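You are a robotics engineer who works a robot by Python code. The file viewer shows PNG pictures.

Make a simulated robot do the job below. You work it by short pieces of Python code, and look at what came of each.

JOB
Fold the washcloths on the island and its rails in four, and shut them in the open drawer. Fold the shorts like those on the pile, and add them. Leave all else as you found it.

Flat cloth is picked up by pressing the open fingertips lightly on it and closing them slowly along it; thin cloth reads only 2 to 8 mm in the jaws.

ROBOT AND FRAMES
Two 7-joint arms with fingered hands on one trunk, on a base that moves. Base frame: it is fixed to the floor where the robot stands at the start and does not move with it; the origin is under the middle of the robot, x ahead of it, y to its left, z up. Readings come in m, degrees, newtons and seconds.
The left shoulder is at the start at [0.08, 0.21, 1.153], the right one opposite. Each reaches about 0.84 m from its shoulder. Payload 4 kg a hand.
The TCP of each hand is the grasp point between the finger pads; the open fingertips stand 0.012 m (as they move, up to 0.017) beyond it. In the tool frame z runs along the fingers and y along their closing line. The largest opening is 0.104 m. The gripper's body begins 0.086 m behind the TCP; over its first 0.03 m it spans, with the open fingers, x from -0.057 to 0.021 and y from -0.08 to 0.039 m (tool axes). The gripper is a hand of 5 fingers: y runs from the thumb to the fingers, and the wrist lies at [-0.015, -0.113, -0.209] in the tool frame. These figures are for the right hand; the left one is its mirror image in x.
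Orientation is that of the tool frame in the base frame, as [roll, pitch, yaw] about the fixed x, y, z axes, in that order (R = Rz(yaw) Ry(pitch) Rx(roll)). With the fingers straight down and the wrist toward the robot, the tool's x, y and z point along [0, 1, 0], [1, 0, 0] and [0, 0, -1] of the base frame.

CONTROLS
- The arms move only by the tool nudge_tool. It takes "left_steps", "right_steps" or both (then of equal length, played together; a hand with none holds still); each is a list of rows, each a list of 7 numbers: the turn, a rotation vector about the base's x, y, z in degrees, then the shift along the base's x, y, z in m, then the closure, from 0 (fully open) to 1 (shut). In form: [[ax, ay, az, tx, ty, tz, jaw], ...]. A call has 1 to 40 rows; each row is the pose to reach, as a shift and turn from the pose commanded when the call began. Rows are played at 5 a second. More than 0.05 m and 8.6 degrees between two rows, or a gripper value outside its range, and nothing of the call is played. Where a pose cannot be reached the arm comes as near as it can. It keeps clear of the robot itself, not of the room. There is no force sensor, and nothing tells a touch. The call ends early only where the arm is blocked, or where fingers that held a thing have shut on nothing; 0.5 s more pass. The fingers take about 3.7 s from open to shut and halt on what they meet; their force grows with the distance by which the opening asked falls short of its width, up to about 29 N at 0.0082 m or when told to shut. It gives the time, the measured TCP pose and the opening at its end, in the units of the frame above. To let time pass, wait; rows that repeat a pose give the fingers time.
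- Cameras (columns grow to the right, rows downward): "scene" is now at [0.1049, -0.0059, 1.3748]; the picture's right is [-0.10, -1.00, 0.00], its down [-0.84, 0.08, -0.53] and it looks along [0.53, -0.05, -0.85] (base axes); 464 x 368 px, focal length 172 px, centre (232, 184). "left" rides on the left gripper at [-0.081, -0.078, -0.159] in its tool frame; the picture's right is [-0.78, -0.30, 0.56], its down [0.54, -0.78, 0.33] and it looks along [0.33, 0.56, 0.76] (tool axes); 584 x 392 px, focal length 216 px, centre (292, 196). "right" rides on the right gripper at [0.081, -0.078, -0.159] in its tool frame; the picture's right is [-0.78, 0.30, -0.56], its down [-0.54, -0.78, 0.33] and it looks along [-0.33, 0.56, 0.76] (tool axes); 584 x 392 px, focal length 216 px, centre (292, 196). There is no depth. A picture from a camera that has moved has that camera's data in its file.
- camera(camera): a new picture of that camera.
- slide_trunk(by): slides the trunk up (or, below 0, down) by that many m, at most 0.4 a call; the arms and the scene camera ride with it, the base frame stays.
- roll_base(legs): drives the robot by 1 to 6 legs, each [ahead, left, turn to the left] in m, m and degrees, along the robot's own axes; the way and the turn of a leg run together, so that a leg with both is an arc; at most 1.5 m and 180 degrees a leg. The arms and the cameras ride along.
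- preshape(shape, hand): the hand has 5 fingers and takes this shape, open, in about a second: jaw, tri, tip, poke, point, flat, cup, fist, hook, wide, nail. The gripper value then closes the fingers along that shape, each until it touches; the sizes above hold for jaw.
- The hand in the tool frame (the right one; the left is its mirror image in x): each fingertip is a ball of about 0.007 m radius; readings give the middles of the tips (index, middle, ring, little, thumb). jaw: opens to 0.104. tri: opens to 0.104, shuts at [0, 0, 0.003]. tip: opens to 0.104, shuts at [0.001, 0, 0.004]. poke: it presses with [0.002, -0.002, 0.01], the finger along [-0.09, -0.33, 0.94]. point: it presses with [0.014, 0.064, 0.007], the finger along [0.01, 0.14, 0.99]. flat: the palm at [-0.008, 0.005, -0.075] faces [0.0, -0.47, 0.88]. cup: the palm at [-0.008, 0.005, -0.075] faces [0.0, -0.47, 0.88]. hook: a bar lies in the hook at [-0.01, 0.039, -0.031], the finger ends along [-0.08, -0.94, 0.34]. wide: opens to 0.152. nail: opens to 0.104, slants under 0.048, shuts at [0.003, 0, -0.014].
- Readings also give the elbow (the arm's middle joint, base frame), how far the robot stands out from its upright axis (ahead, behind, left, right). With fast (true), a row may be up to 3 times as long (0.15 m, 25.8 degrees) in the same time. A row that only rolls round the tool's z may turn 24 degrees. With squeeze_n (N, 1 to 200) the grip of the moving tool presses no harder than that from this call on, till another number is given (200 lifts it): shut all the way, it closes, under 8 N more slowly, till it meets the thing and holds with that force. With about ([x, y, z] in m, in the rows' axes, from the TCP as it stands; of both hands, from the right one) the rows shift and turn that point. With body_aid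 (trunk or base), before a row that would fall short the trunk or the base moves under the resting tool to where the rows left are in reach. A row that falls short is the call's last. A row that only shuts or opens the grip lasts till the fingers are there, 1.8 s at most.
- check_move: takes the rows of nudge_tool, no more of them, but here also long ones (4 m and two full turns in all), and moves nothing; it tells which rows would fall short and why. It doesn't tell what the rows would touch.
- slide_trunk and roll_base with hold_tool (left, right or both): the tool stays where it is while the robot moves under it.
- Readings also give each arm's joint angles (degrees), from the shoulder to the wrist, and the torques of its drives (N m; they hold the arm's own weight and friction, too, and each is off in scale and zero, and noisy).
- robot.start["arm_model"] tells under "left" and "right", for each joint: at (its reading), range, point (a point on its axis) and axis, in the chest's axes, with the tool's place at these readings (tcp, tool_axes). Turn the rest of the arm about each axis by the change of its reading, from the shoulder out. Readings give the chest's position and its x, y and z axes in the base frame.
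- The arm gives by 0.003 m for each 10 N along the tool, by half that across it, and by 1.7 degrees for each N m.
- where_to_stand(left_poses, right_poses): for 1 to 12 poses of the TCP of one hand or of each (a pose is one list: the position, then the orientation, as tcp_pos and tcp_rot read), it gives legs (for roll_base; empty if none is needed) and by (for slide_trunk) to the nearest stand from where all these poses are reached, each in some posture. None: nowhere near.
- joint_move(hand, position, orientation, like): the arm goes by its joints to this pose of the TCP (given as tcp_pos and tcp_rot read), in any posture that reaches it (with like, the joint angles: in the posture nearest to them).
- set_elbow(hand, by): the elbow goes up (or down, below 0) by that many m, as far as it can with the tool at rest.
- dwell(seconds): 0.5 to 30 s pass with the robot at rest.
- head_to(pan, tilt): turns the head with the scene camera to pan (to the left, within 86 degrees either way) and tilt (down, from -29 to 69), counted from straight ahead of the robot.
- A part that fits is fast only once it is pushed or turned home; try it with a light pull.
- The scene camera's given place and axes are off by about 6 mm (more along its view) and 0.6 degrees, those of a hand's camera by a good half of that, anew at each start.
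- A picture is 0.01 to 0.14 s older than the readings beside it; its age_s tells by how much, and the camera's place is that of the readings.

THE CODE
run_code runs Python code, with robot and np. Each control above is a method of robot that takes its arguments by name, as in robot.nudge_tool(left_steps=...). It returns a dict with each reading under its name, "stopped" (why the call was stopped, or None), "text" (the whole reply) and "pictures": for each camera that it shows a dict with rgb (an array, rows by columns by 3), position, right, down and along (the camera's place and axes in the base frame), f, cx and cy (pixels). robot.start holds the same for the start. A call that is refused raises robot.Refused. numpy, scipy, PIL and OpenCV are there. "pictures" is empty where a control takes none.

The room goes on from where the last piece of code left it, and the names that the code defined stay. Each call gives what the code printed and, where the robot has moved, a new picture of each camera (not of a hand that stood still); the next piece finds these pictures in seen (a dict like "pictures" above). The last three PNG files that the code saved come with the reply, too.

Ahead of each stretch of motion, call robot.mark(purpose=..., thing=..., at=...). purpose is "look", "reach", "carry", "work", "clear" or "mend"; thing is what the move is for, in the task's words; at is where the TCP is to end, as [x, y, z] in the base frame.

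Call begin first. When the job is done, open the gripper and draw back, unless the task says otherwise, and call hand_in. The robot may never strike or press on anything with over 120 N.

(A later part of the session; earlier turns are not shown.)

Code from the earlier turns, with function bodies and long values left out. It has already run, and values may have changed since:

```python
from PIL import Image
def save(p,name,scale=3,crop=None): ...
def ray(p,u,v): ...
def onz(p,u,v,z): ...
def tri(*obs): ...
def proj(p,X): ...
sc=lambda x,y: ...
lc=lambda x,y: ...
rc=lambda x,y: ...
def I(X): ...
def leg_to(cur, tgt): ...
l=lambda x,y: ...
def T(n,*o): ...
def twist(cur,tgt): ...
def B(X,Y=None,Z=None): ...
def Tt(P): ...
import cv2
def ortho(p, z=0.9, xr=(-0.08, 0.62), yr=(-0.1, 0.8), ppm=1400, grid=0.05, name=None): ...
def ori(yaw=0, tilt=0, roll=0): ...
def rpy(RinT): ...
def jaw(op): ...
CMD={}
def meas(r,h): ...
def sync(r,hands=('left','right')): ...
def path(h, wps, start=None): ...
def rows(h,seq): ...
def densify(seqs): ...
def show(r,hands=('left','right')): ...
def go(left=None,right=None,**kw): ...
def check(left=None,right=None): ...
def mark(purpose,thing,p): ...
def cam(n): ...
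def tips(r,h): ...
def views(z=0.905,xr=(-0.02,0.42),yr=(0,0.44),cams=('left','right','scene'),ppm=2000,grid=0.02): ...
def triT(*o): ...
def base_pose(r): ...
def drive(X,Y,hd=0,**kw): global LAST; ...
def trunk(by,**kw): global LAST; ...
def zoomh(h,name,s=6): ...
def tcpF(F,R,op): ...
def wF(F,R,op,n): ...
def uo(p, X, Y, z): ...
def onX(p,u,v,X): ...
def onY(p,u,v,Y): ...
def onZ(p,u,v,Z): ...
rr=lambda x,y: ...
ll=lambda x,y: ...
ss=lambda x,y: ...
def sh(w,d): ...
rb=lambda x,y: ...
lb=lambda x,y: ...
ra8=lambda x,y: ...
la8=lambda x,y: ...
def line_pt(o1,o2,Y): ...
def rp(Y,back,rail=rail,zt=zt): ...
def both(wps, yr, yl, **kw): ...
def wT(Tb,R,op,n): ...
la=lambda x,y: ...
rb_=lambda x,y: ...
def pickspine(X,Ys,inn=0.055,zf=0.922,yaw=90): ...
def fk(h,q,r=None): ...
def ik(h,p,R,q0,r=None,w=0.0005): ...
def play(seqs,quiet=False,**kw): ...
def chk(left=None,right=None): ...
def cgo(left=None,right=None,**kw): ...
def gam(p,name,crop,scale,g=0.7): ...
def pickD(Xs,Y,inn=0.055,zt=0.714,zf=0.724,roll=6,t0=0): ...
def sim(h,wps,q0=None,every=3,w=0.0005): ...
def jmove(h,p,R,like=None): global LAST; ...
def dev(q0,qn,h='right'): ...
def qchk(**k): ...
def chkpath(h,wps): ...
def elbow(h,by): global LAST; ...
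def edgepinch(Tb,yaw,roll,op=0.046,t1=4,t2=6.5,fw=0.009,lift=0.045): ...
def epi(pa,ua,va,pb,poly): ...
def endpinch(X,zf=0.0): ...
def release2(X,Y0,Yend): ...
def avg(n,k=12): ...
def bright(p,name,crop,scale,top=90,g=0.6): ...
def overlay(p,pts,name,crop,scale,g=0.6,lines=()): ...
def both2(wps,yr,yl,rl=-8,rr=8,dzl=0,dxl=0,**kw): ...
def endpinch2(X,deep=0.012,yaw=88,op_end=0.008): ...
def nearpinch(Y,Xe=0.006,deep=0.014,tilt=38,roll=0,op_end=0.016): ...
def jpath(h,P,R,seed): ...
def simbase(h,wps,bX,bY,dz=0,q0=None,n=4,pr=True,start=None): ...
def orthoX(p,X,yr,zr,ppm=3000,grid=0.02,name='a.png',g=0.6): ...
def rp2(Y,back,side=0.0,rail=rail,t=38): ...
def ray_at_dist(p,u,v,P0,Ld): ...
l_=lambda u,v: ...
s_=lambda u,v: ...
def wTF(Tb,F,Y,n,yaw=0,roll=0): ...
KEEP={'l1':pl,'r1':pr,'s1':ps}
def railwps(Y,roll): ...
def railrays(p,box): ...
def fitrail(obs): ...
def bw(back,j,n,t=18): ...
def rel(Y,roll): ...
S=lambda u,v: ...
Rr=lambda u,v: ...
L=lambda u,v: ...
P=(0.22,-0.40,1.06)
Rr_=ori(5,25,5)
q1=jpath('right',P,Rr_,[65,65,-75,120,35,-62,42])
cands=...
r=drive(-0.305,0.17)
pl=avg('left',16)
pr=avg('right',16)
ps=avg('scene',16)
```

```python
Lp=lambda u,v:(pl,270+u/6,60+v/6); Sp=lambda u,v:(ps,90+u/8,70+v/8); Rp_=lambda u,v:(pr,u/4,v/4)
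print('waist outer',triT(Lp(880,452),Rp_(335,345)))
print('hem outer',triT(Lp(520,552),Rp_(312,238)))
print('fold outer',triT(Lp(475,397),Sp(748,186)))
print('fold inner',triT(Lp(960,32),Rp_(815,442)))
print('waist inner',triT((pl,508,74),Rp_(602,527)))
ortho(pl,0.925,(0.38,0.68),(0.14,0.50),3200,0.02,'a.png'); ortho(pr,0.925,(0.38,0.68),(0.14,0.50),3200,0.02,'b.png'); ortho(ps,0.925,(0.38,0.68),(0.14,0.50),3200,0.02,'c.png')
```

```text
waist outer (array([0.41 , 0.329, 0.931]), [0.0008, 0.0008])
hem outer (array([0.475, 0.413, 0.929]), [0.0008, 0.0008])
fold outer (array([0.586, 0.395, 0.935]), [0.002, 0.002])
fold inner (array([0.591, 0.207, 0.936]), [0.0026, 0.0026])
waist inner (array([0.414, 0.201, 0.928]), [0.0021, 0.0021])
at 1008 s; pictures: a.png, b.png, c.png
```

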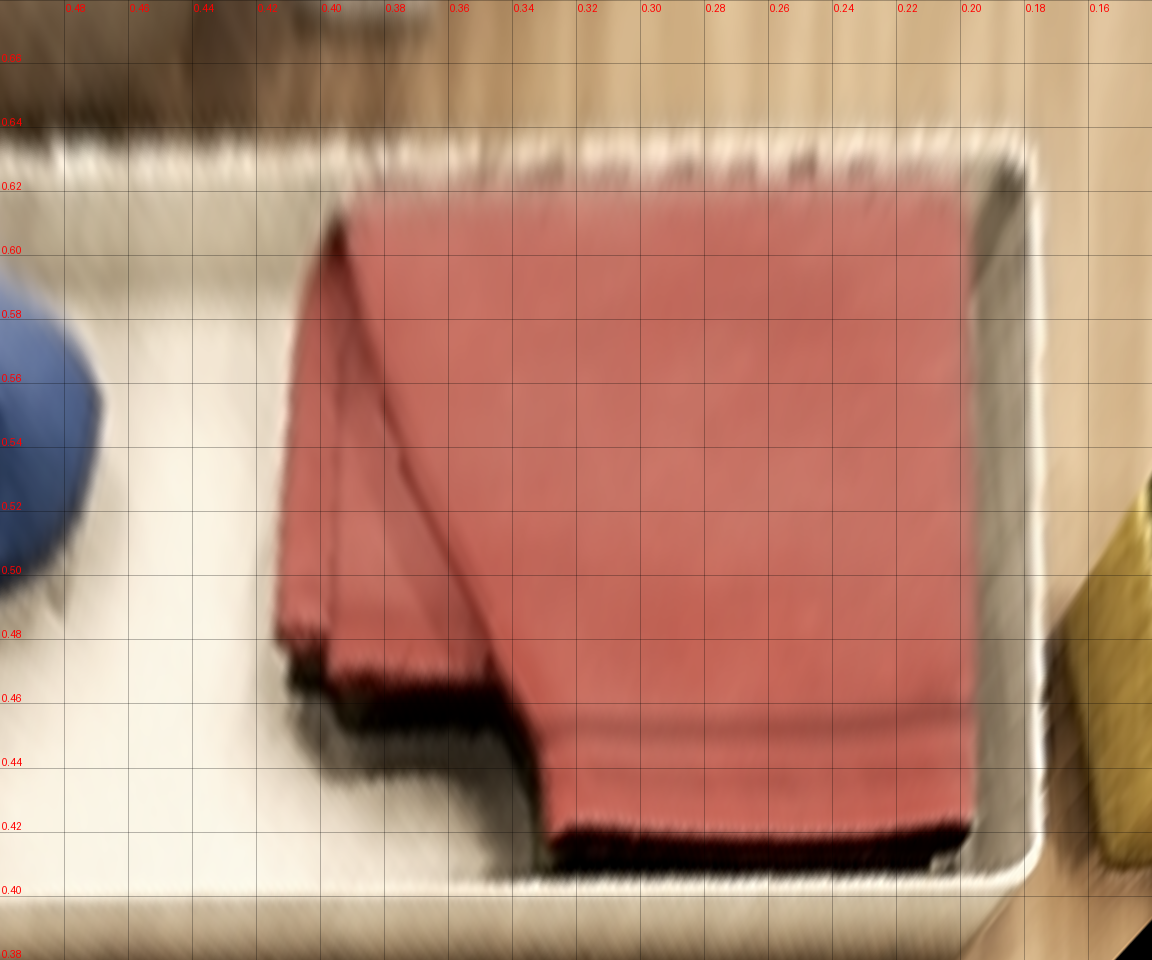

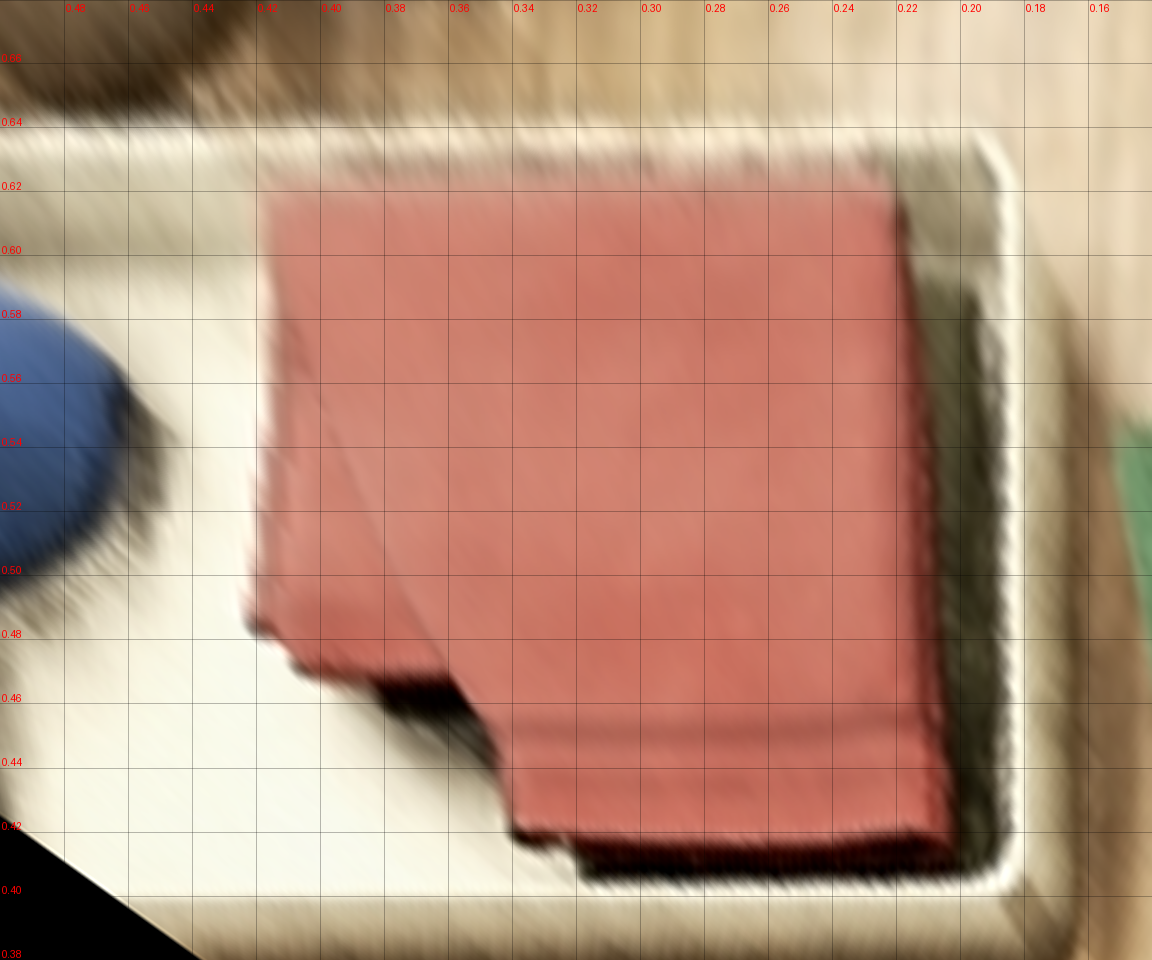

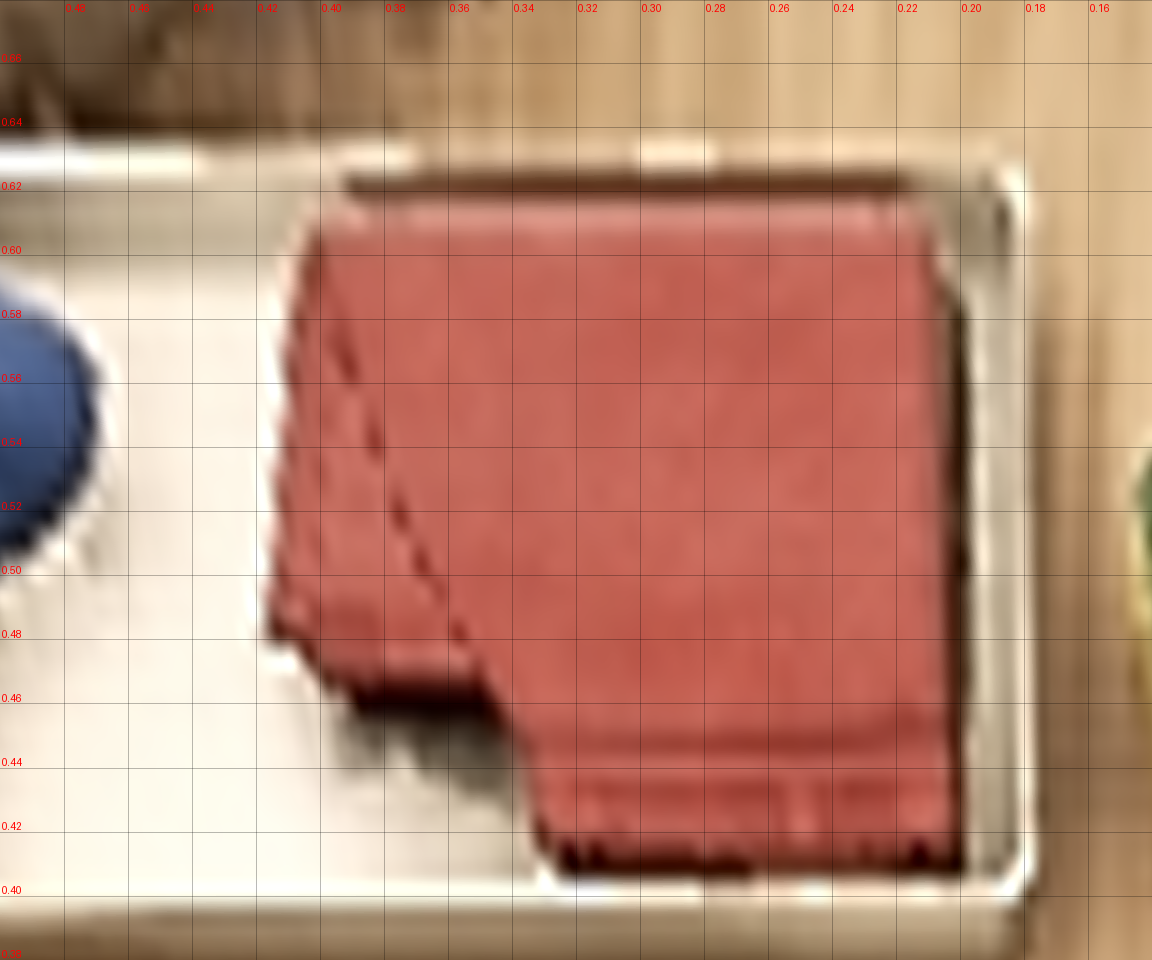

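```python
mark('reach','shorts',(0.23,0.89,1.03))
r=drive(-0.305,0.57); show(r)
pl=avg('left',16); pr=avg('right',16); ps=avg('scene',16)
KEEP.update({'l6':pl,'r6':pr,'s6':ps})
gam(pl,'a.png',(330,20,530,180),7,0.6); gam(ps,'b.png',(185,65,285,135),13,0.6); gam(pr,'c.png',(60,10,240,160),8,0.6)
```

```text
base [-0.308  0.573  0.2  ] None
left T [0.2262 0.8979 1.0302] err mm [0. 0. 0.] rot err [0. 0. 0.] open 0.0505 q [ 48.  35. -25. 114.  30. -82.  -4.] elbow [-0.13  0.9   0.92]
right T [0.2144 0.3304 1.06  ] err mm [0. 0. 0.] rot err [0. 0. 0.] open 0.049 q [ 64.  53. -53. 117.  50. -74.  19.] elbow [-0.14  0.14  0.99]
at 1011 s; pictures: scene, right, left, a.png, b.png, c.png
```

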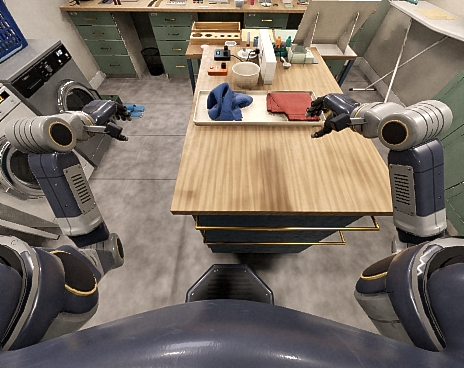

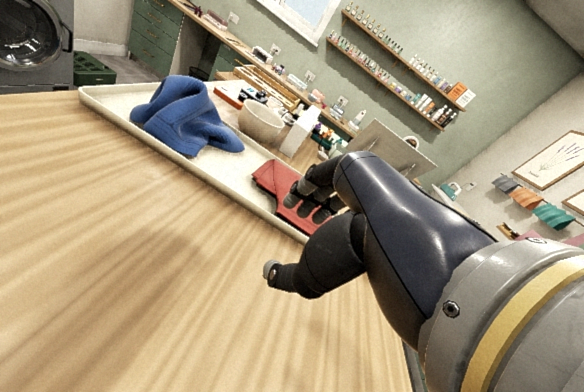

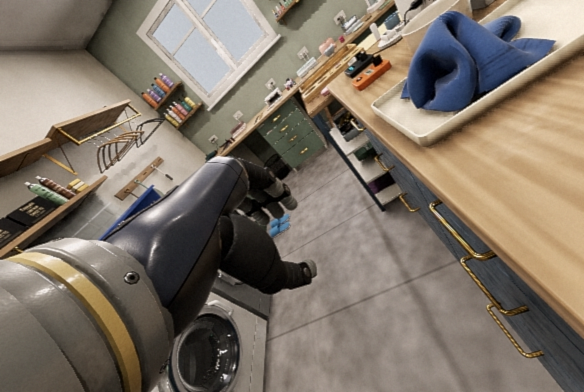

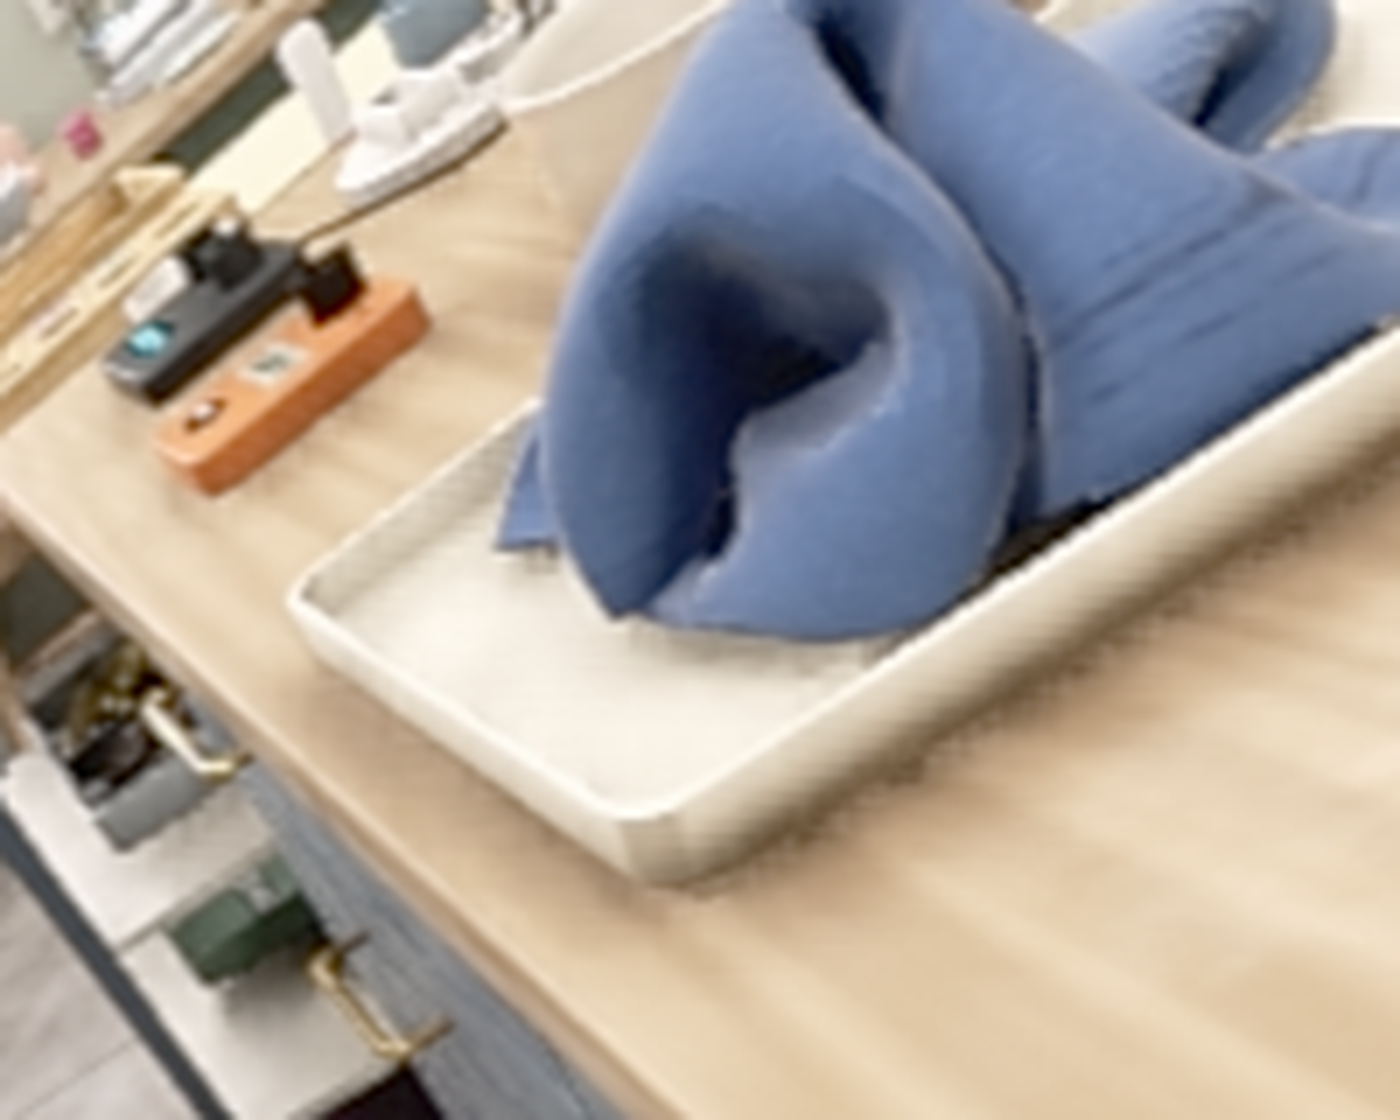

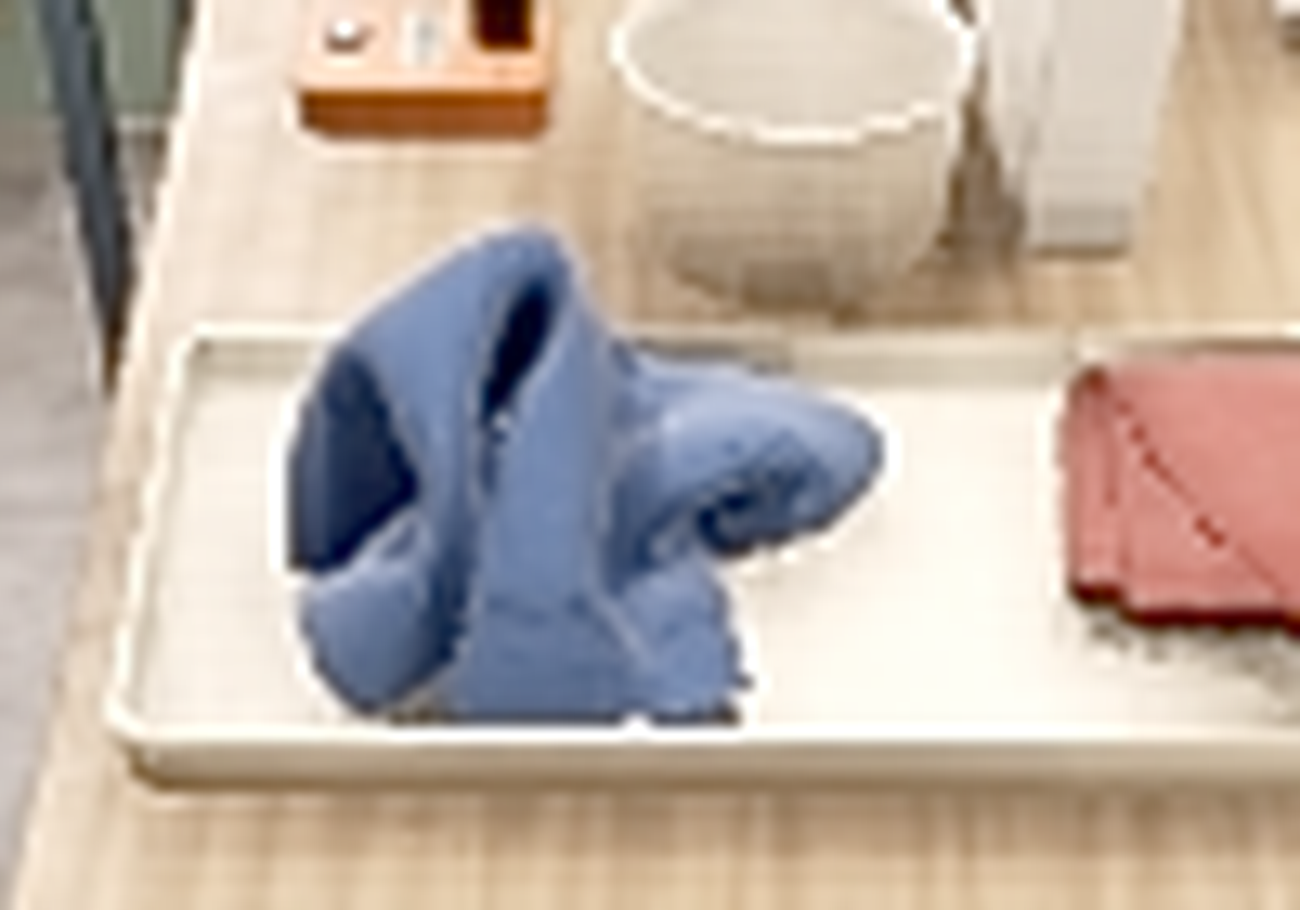

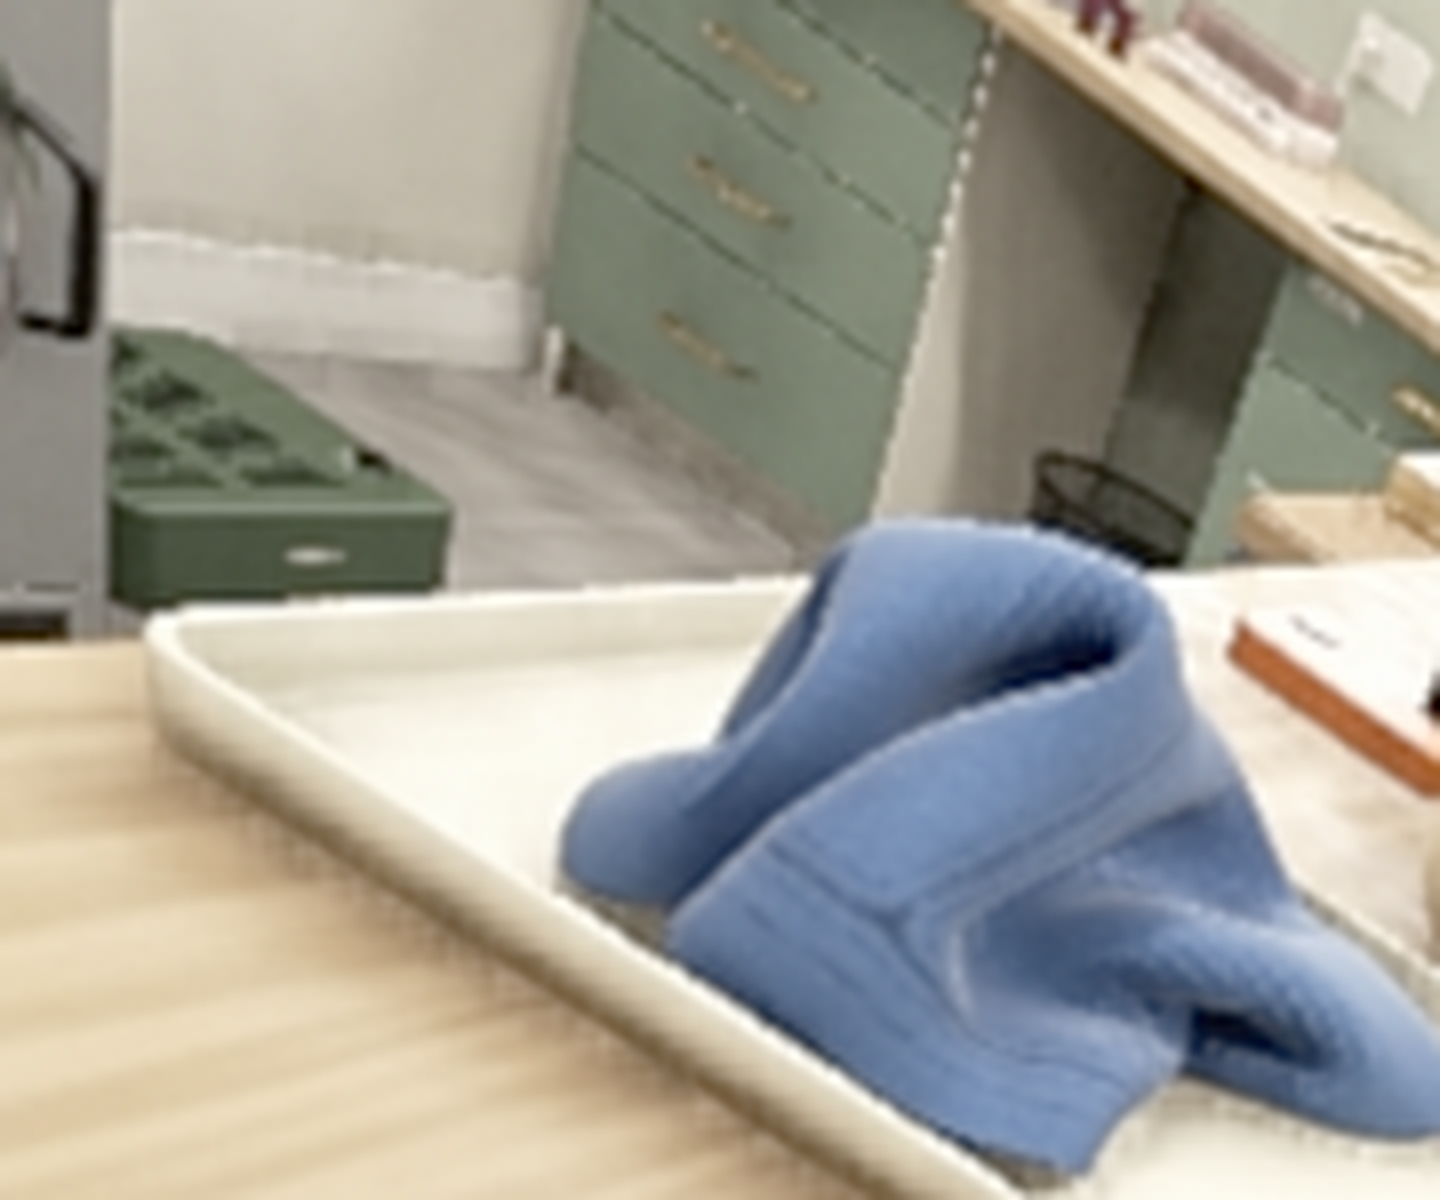

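```python
pr=avg('right',30); pl=avg('left',30)
def enh(p,name,crop,scale,lo=1,hi=99.5,sharp=0.6):
    im=np.asarray(p['rgb']).astype(float)[crop[1]:crop[3],crop[0]:crop[2]]
    m=(im[...,2]>im[...,0]+8)
    g=im[...,2]; a,b=np.percentile(g[m],lo),np.percentile(g[m],hi)
    o=np.clip((im-a*0.5)/(b-a*0.5),0,1)**0.8*255
    o=cv2.resize(o,None,fx=scale,fy=scale,interpolation=cv2.INTER_CUBIC)
    o=o+sharp*(o-cv2.GaussianBlur(o,(0,0),scale*1.5))
    Image.fromarray(np.clip(o,0,255).astype('uint8')).save(name)
enh(pr,'a.png',(120,65,255,170),10); enh(pl,'b.png',(395,0,570,125),8); enh(KEEP['l5'],'c.png',(255,140,340,240),11)
```

```text
at 1011 s; pictures: a.png, b.png, c.png
```

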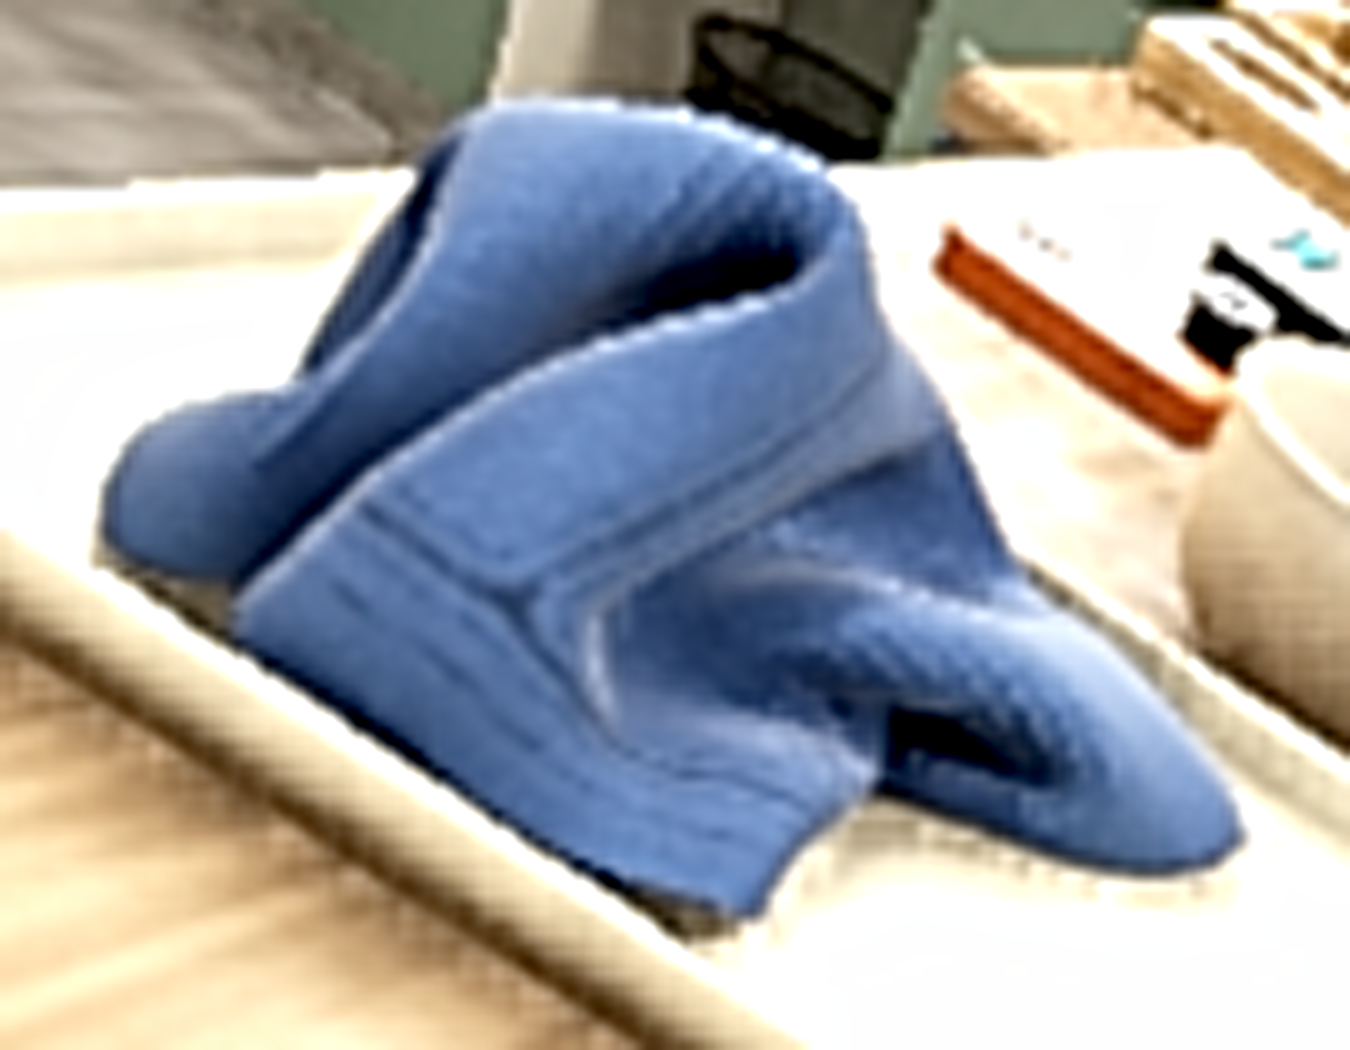

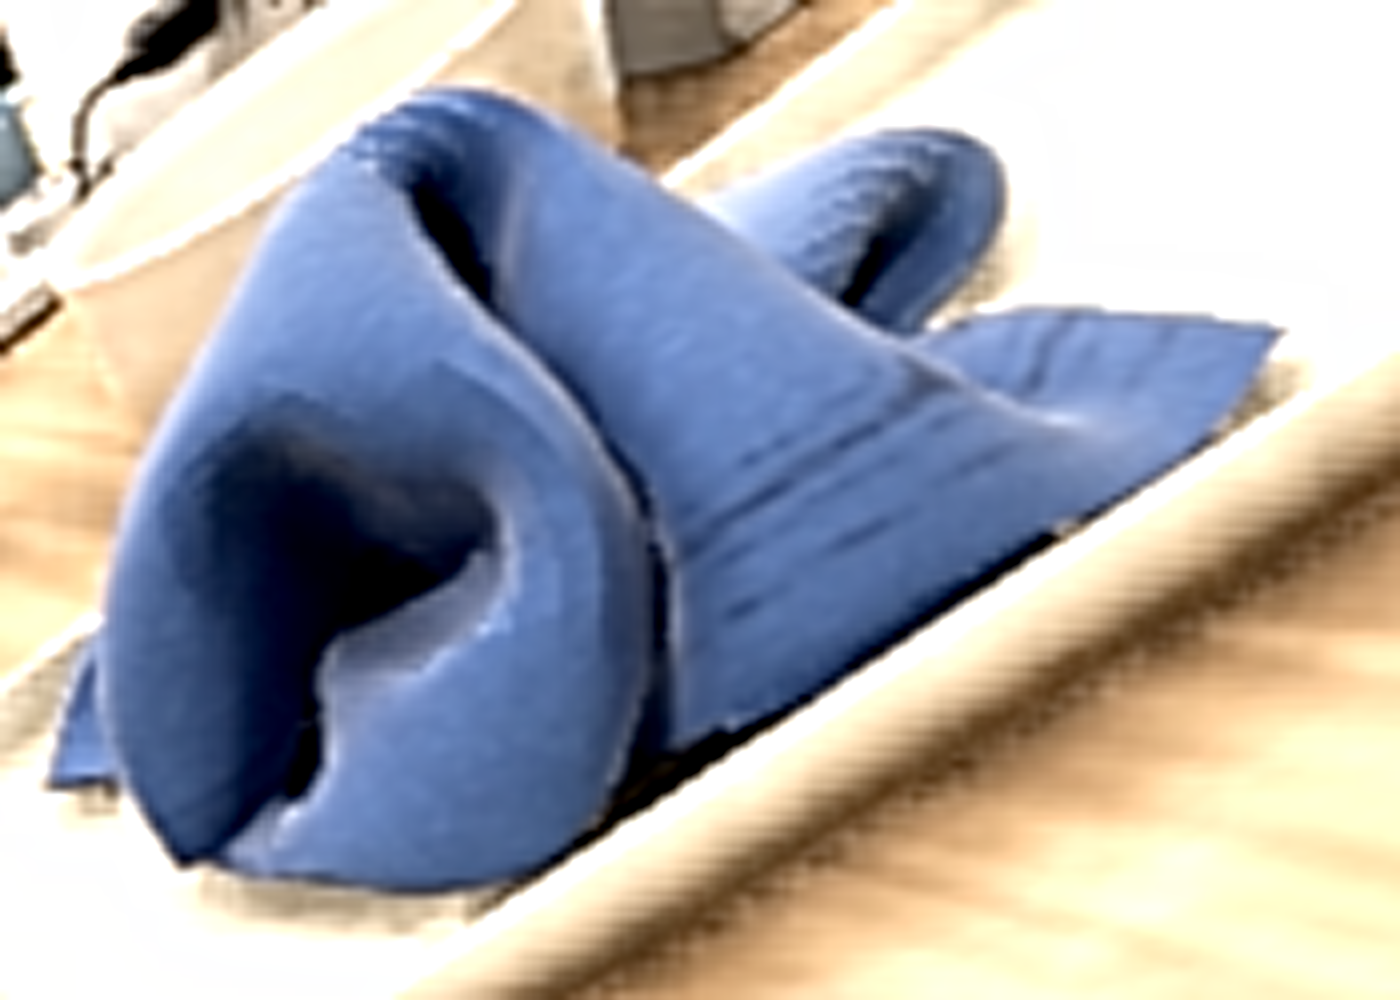

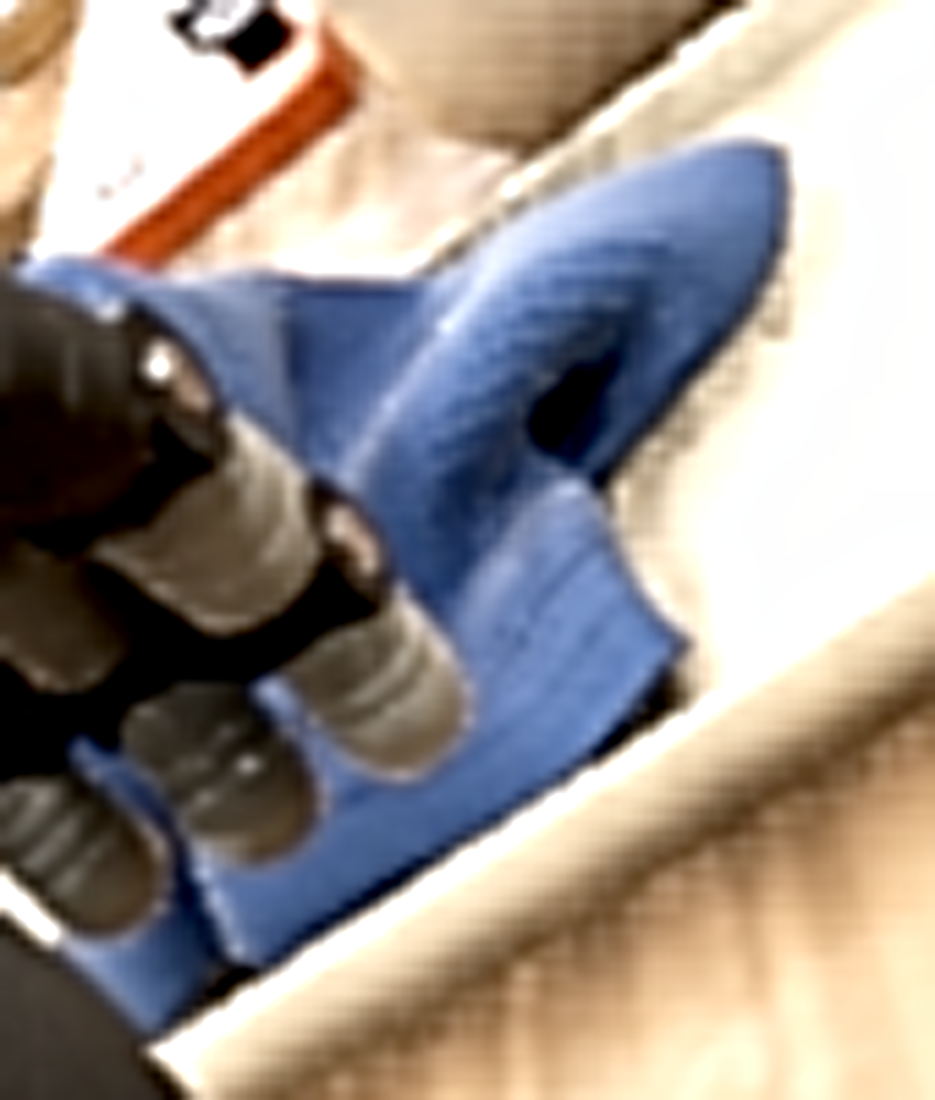

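```python
l5=KEEP['l5']; r5=KEEP['r5']
R6=lambda u,v:(pr,120+u/10,65+v/10); L6=lambda u,v:(pl,395+u/8,v/8); L5=lambda u,v:(l5,255+u/11,140+v/11)
print('A',triT(R6(757,917),L6(1283,328)),triT(R6(757,917),L6(1283,328),L5(690,645)))
print('band seam at side edge',triT(R6(835,812),L6(1085,308)))
print('waist left fold',triT(R6(236,620),L6(680,755)))
print('T junction',triT(R6(525,605),L6(925,372)))
print('lobe tip',triT(R6(1243,835),L5(785,170)))
print('tray corner',triT((pl,330+655/7,20+815/7),(pr,60+150/8,10+640/8)))
for z in (0.92,0.925): print('rim',z,onZ(pr,120+300/10,65+690/10,z).round(3),onZ(pl,395+1000/8,595/8,z).round(3))
for z in (0.904,0.91): print('corners',z,onZ(pl,395+50/8,785/8,z).round(3),onZ(pl,395+185/8,862/8,z).round(3))
ortho(pr,0.912,(0.36,0.64),(0.42,0.74),3400,0.02,'a.png'); ortho(pl,0.912,(0.36,0.64),(0.42,0.74),3400,0.02,'b.png'); ortho(KEEP['s6'],0.912,(0.36,0.64),(0.42,0.74),3400,0.02,'c.png')
```

```text
A (array([0.44 , 0.526, 0.913]), [0.0006, 0.0006]) (array([0.442, 0.524, 0.911]), [0.0028, 0.0014, 0.0033])
band seam at side edge (array([0.469, 0.532, 0.923]), [0.0013, 0.0013])
waist left fold (array([0.426, 0.631, 0.915]), [0.0012, 0.0012])
T junction (array([0.43 , 0.582, 0.95 ]), [0.0006, 0.0006])
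lobe tip (array([0.57 , 0.474, 0.918]), [0.0043, 0.0043])
tray corner (array([0.393, 0.727, 0.929]), [0.0005, 0.0005])
rim 0.92 [0.41  0.605 0.92 ] [0.409 0.592 0.92 ]
rim 0.925 [0.403 0.601 0.925] [0.402 0.598 0.925]
corners 0.904 [0.603 0.675 0.904] [0.522 0.678 0.904]
corners 0.91 [0.59  0.678 0.91 ] [0.511 0.682 0.91 ]
at 1011 s; pictures: a.png, b.png, c.png
```

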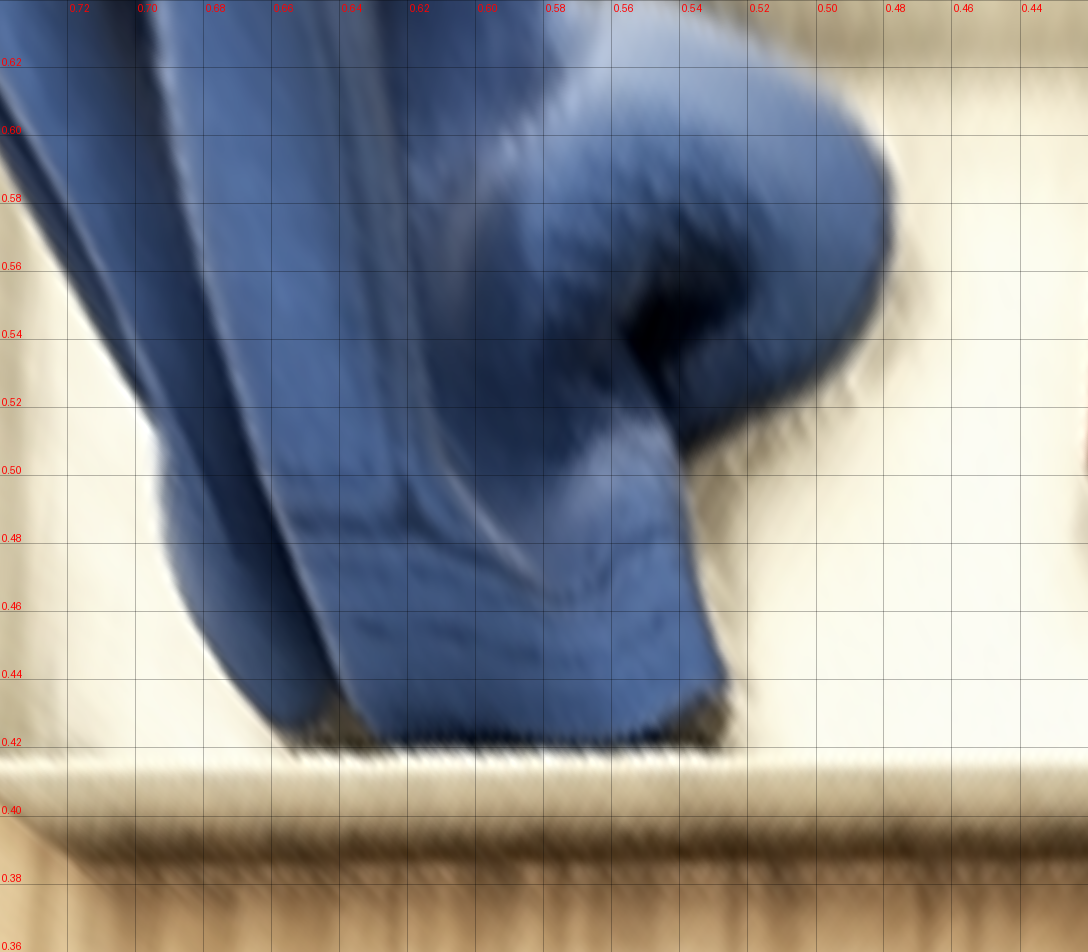

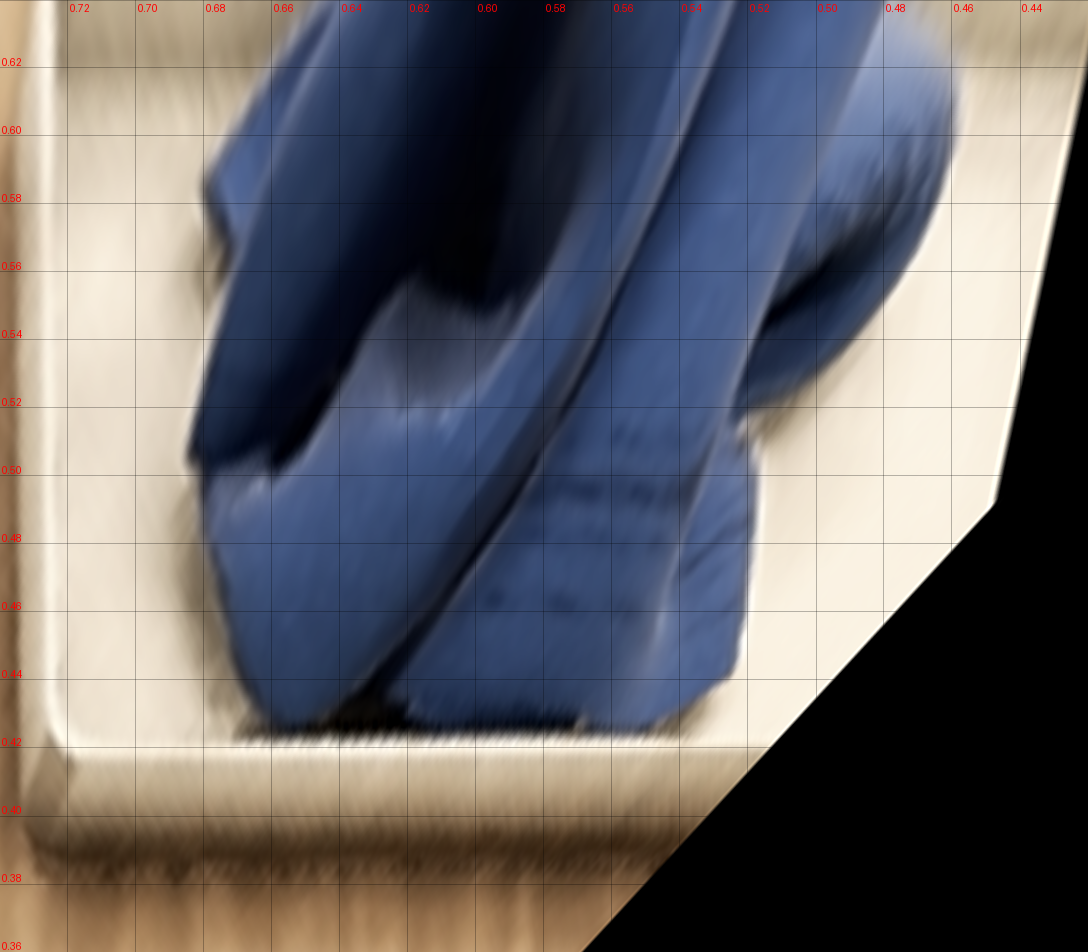

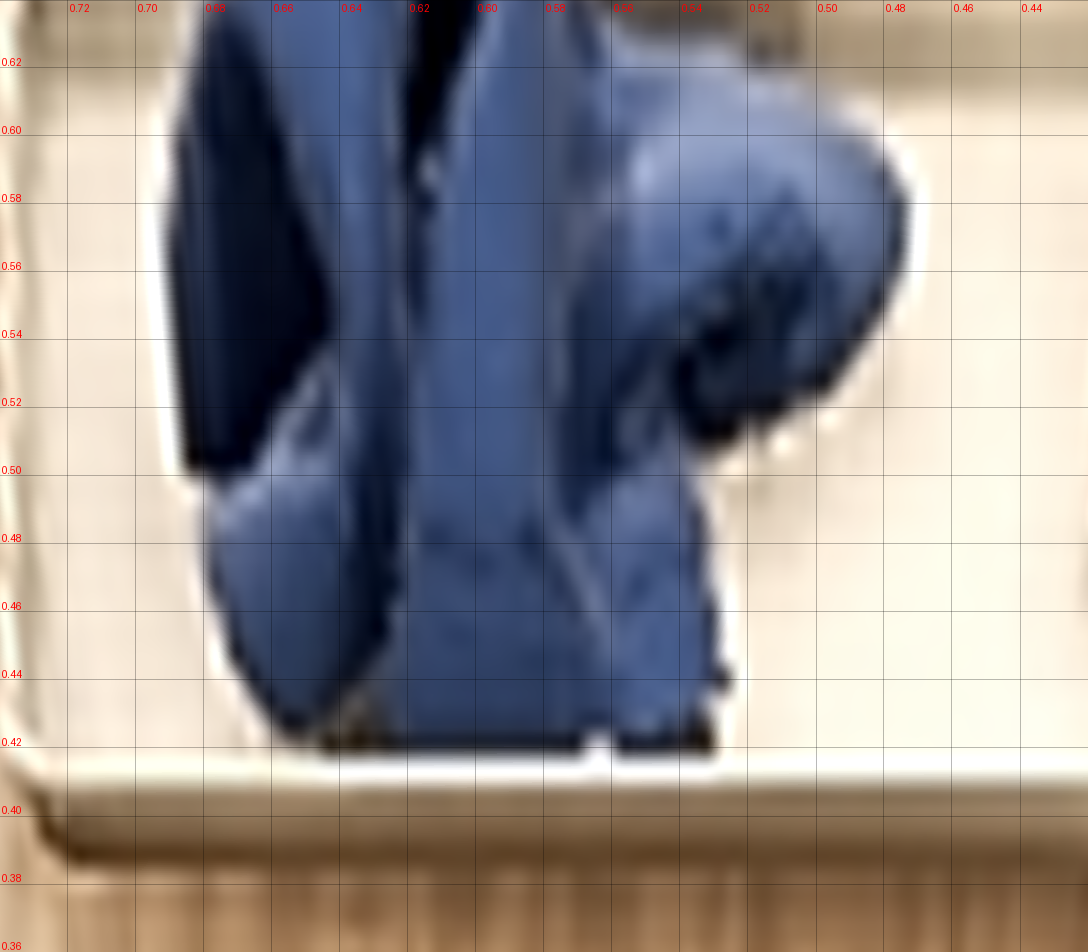

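```python
mark('reach','shorts',(0.47,0.55,0.92))
r=robot.preshape(shape='tri',hand='left'); LAST=r; sync(r,('left',)); print(r['left_shape'],r['left_opening'],r['left_fingertips'],CMD['left'][2])
r=drive(-0.29,0.255); show(r)
```

```text
tri 0.0983 [[-0.0086, 0.0571, 0.0034], [0.0093, 0.0586, 0.004], [0.0253, -0.0079, -0.0501], [0.0372, -0.0098, -0.0591], [-0.0003, -0.0587, 0.0021]] 0.5192307692307692
base [-0.291  0.243  0.3  ] None
left T [0.245  0.5726 1.0299] err mm [0. 0. 0.] rot err [0. 0. 0.] open 0.1037 q [ 48.  35. -25. 114.  30. -82.  -4.] elbow [-0.11  0.58  0.92]
right T [0.2334 0.0049 1.0602] err mm [0. 0. 0.] rot err [0. 0. 0.] open 0.049 q [ 64.  53. -53. 117.  50. -74.  19.] elbow [-0.12 -0.18  0.99]
at 1014 s; pictures: scene, right, left
```

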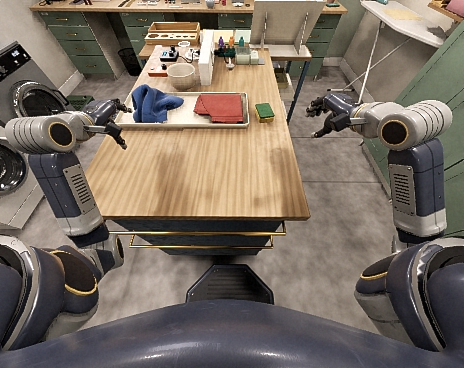

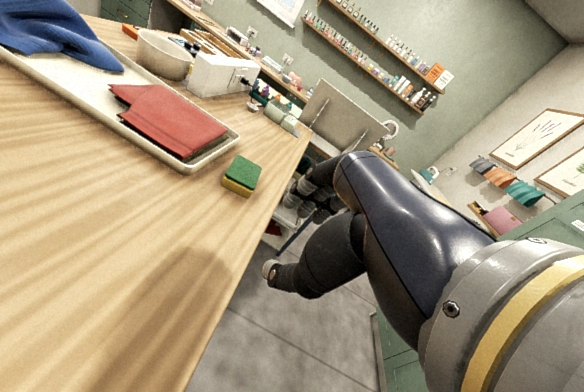

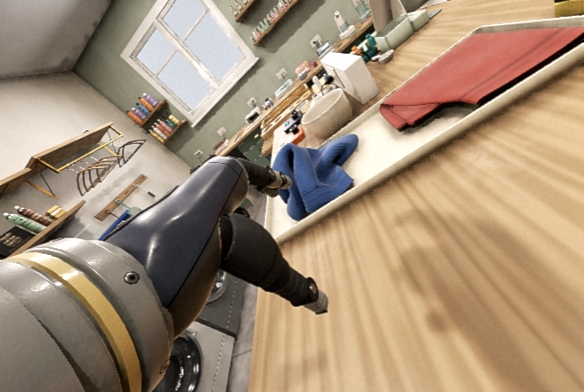

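```python
CMD['left']=(CMD['left'][0],CMD['left'][1],0.0) if isinstance(CMD['left'],tuple) else [CMD['left'][0],CMD['left'][1],0.0]
yawA=42; RA=ori(yawA,20,5)
hov=[((0.35,0.52,1.02),ori(22,22,3),jaw(0.065),7),((0.44,0.505,0.965),RA,jaw(0.036),8)]
q=sim('left',hov+[wT((0.456,0.538,0.913),RA,0.03,4)]); print(chkpath('left',hov+[wT((0.456,0.538,0.913),RA,0.03,4)]))
```

```text
[0.28 0.55 1.03] [ 38.  38. -29. 110.  12. -82.  11.] 0.0 elb [-0.08  0.57  0.93] wr [0.09 0.53 1.17]
[0.33 0.53 1.02] [ 26.  46. -33.  97.  -3. -83.  27.] 0.0 elb [-0.03  0.55  0.96] wr [0.16 0.47 1.17]
[0.38 0.51 1.01] [ 19.  52. -33.  83. -11. -84.  38.] 0.0 elb [0.   0.54 0.98] wr [0.21 0.43 1.17]
[0.41 0.51 0.99] [ 12.  57. -34.  68. -17. -82.  48.] 0.0 elb [0.02 0.52 1.  ] wr [0.26 0.41 1.15]
[0.44 0.5  0.96] [  6.  63. -34.  50. -21. -80.  58.] 0.0 elb [0.05 0.49 1.03] wr [0.31 0.38 1.12]
[0.47 0.54 0.93] [  7.  65. -34.  37. -20. -69.  61.] 0.0 elb [0.05 0.5  1.03] wr [0.34 0.42 1.09]
[0.47 0.55 0.92] [  7.  65. -34.  35. -20. -67.  61.] 0.0 elb [0.05 0.5  1.04] wr [0.34 0.43 1.08]
(True, 'every row is in reach\nleft fingertips at the last pose, as now bent (base frame): [[1.372, -0.014, 0.939], [1.383, 0.001, 0.94], [1.321, 0.0')
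at 1014 s; pictures: scene
```

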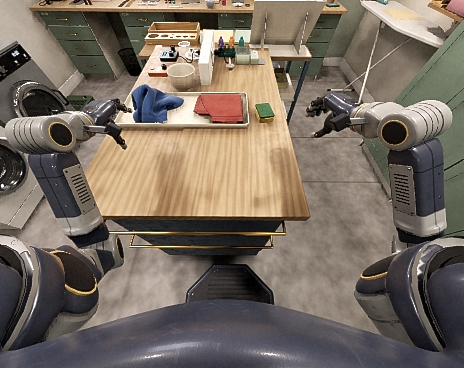

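```python
hov=[((0.35,0.52,1.05),ori(22,20,3),jaw(0.065),7),((0.44,0.505,0.965),RA,jaw(0.036),8)]
r=cgo(left=hov); print(tips(r,'left').round(4))
pl=avg('left',16); pr=avg('right',12); KEEP['l7']=pl; KEEP['r7']=pr
gam(pl,'a.png',(200,90,440,330),5,0.6); gam(pr,'b.png',(0,0,200,130),6,0.6)
```

```text
left T [0.4399 0.5049 0.9655] err mm [-0.1 -0.1  0.5] rot err [-0.1 -0.1 -0.1] open 0.0348 q [  6.  63. -35.  51. -20. -81.  58.] elbow [0.05 0.49 1.02]
[[0.4624 0.5127 0.9692]
 [0.4505 0.5259 0.9714]
 [0.4063 0.5018 1.0184]
 [0.3976 0.5077 1.0246]
 [0.4264 0.493  0.9576]]
at 1018 s; pictures: scene, left, a.png, b.png
```

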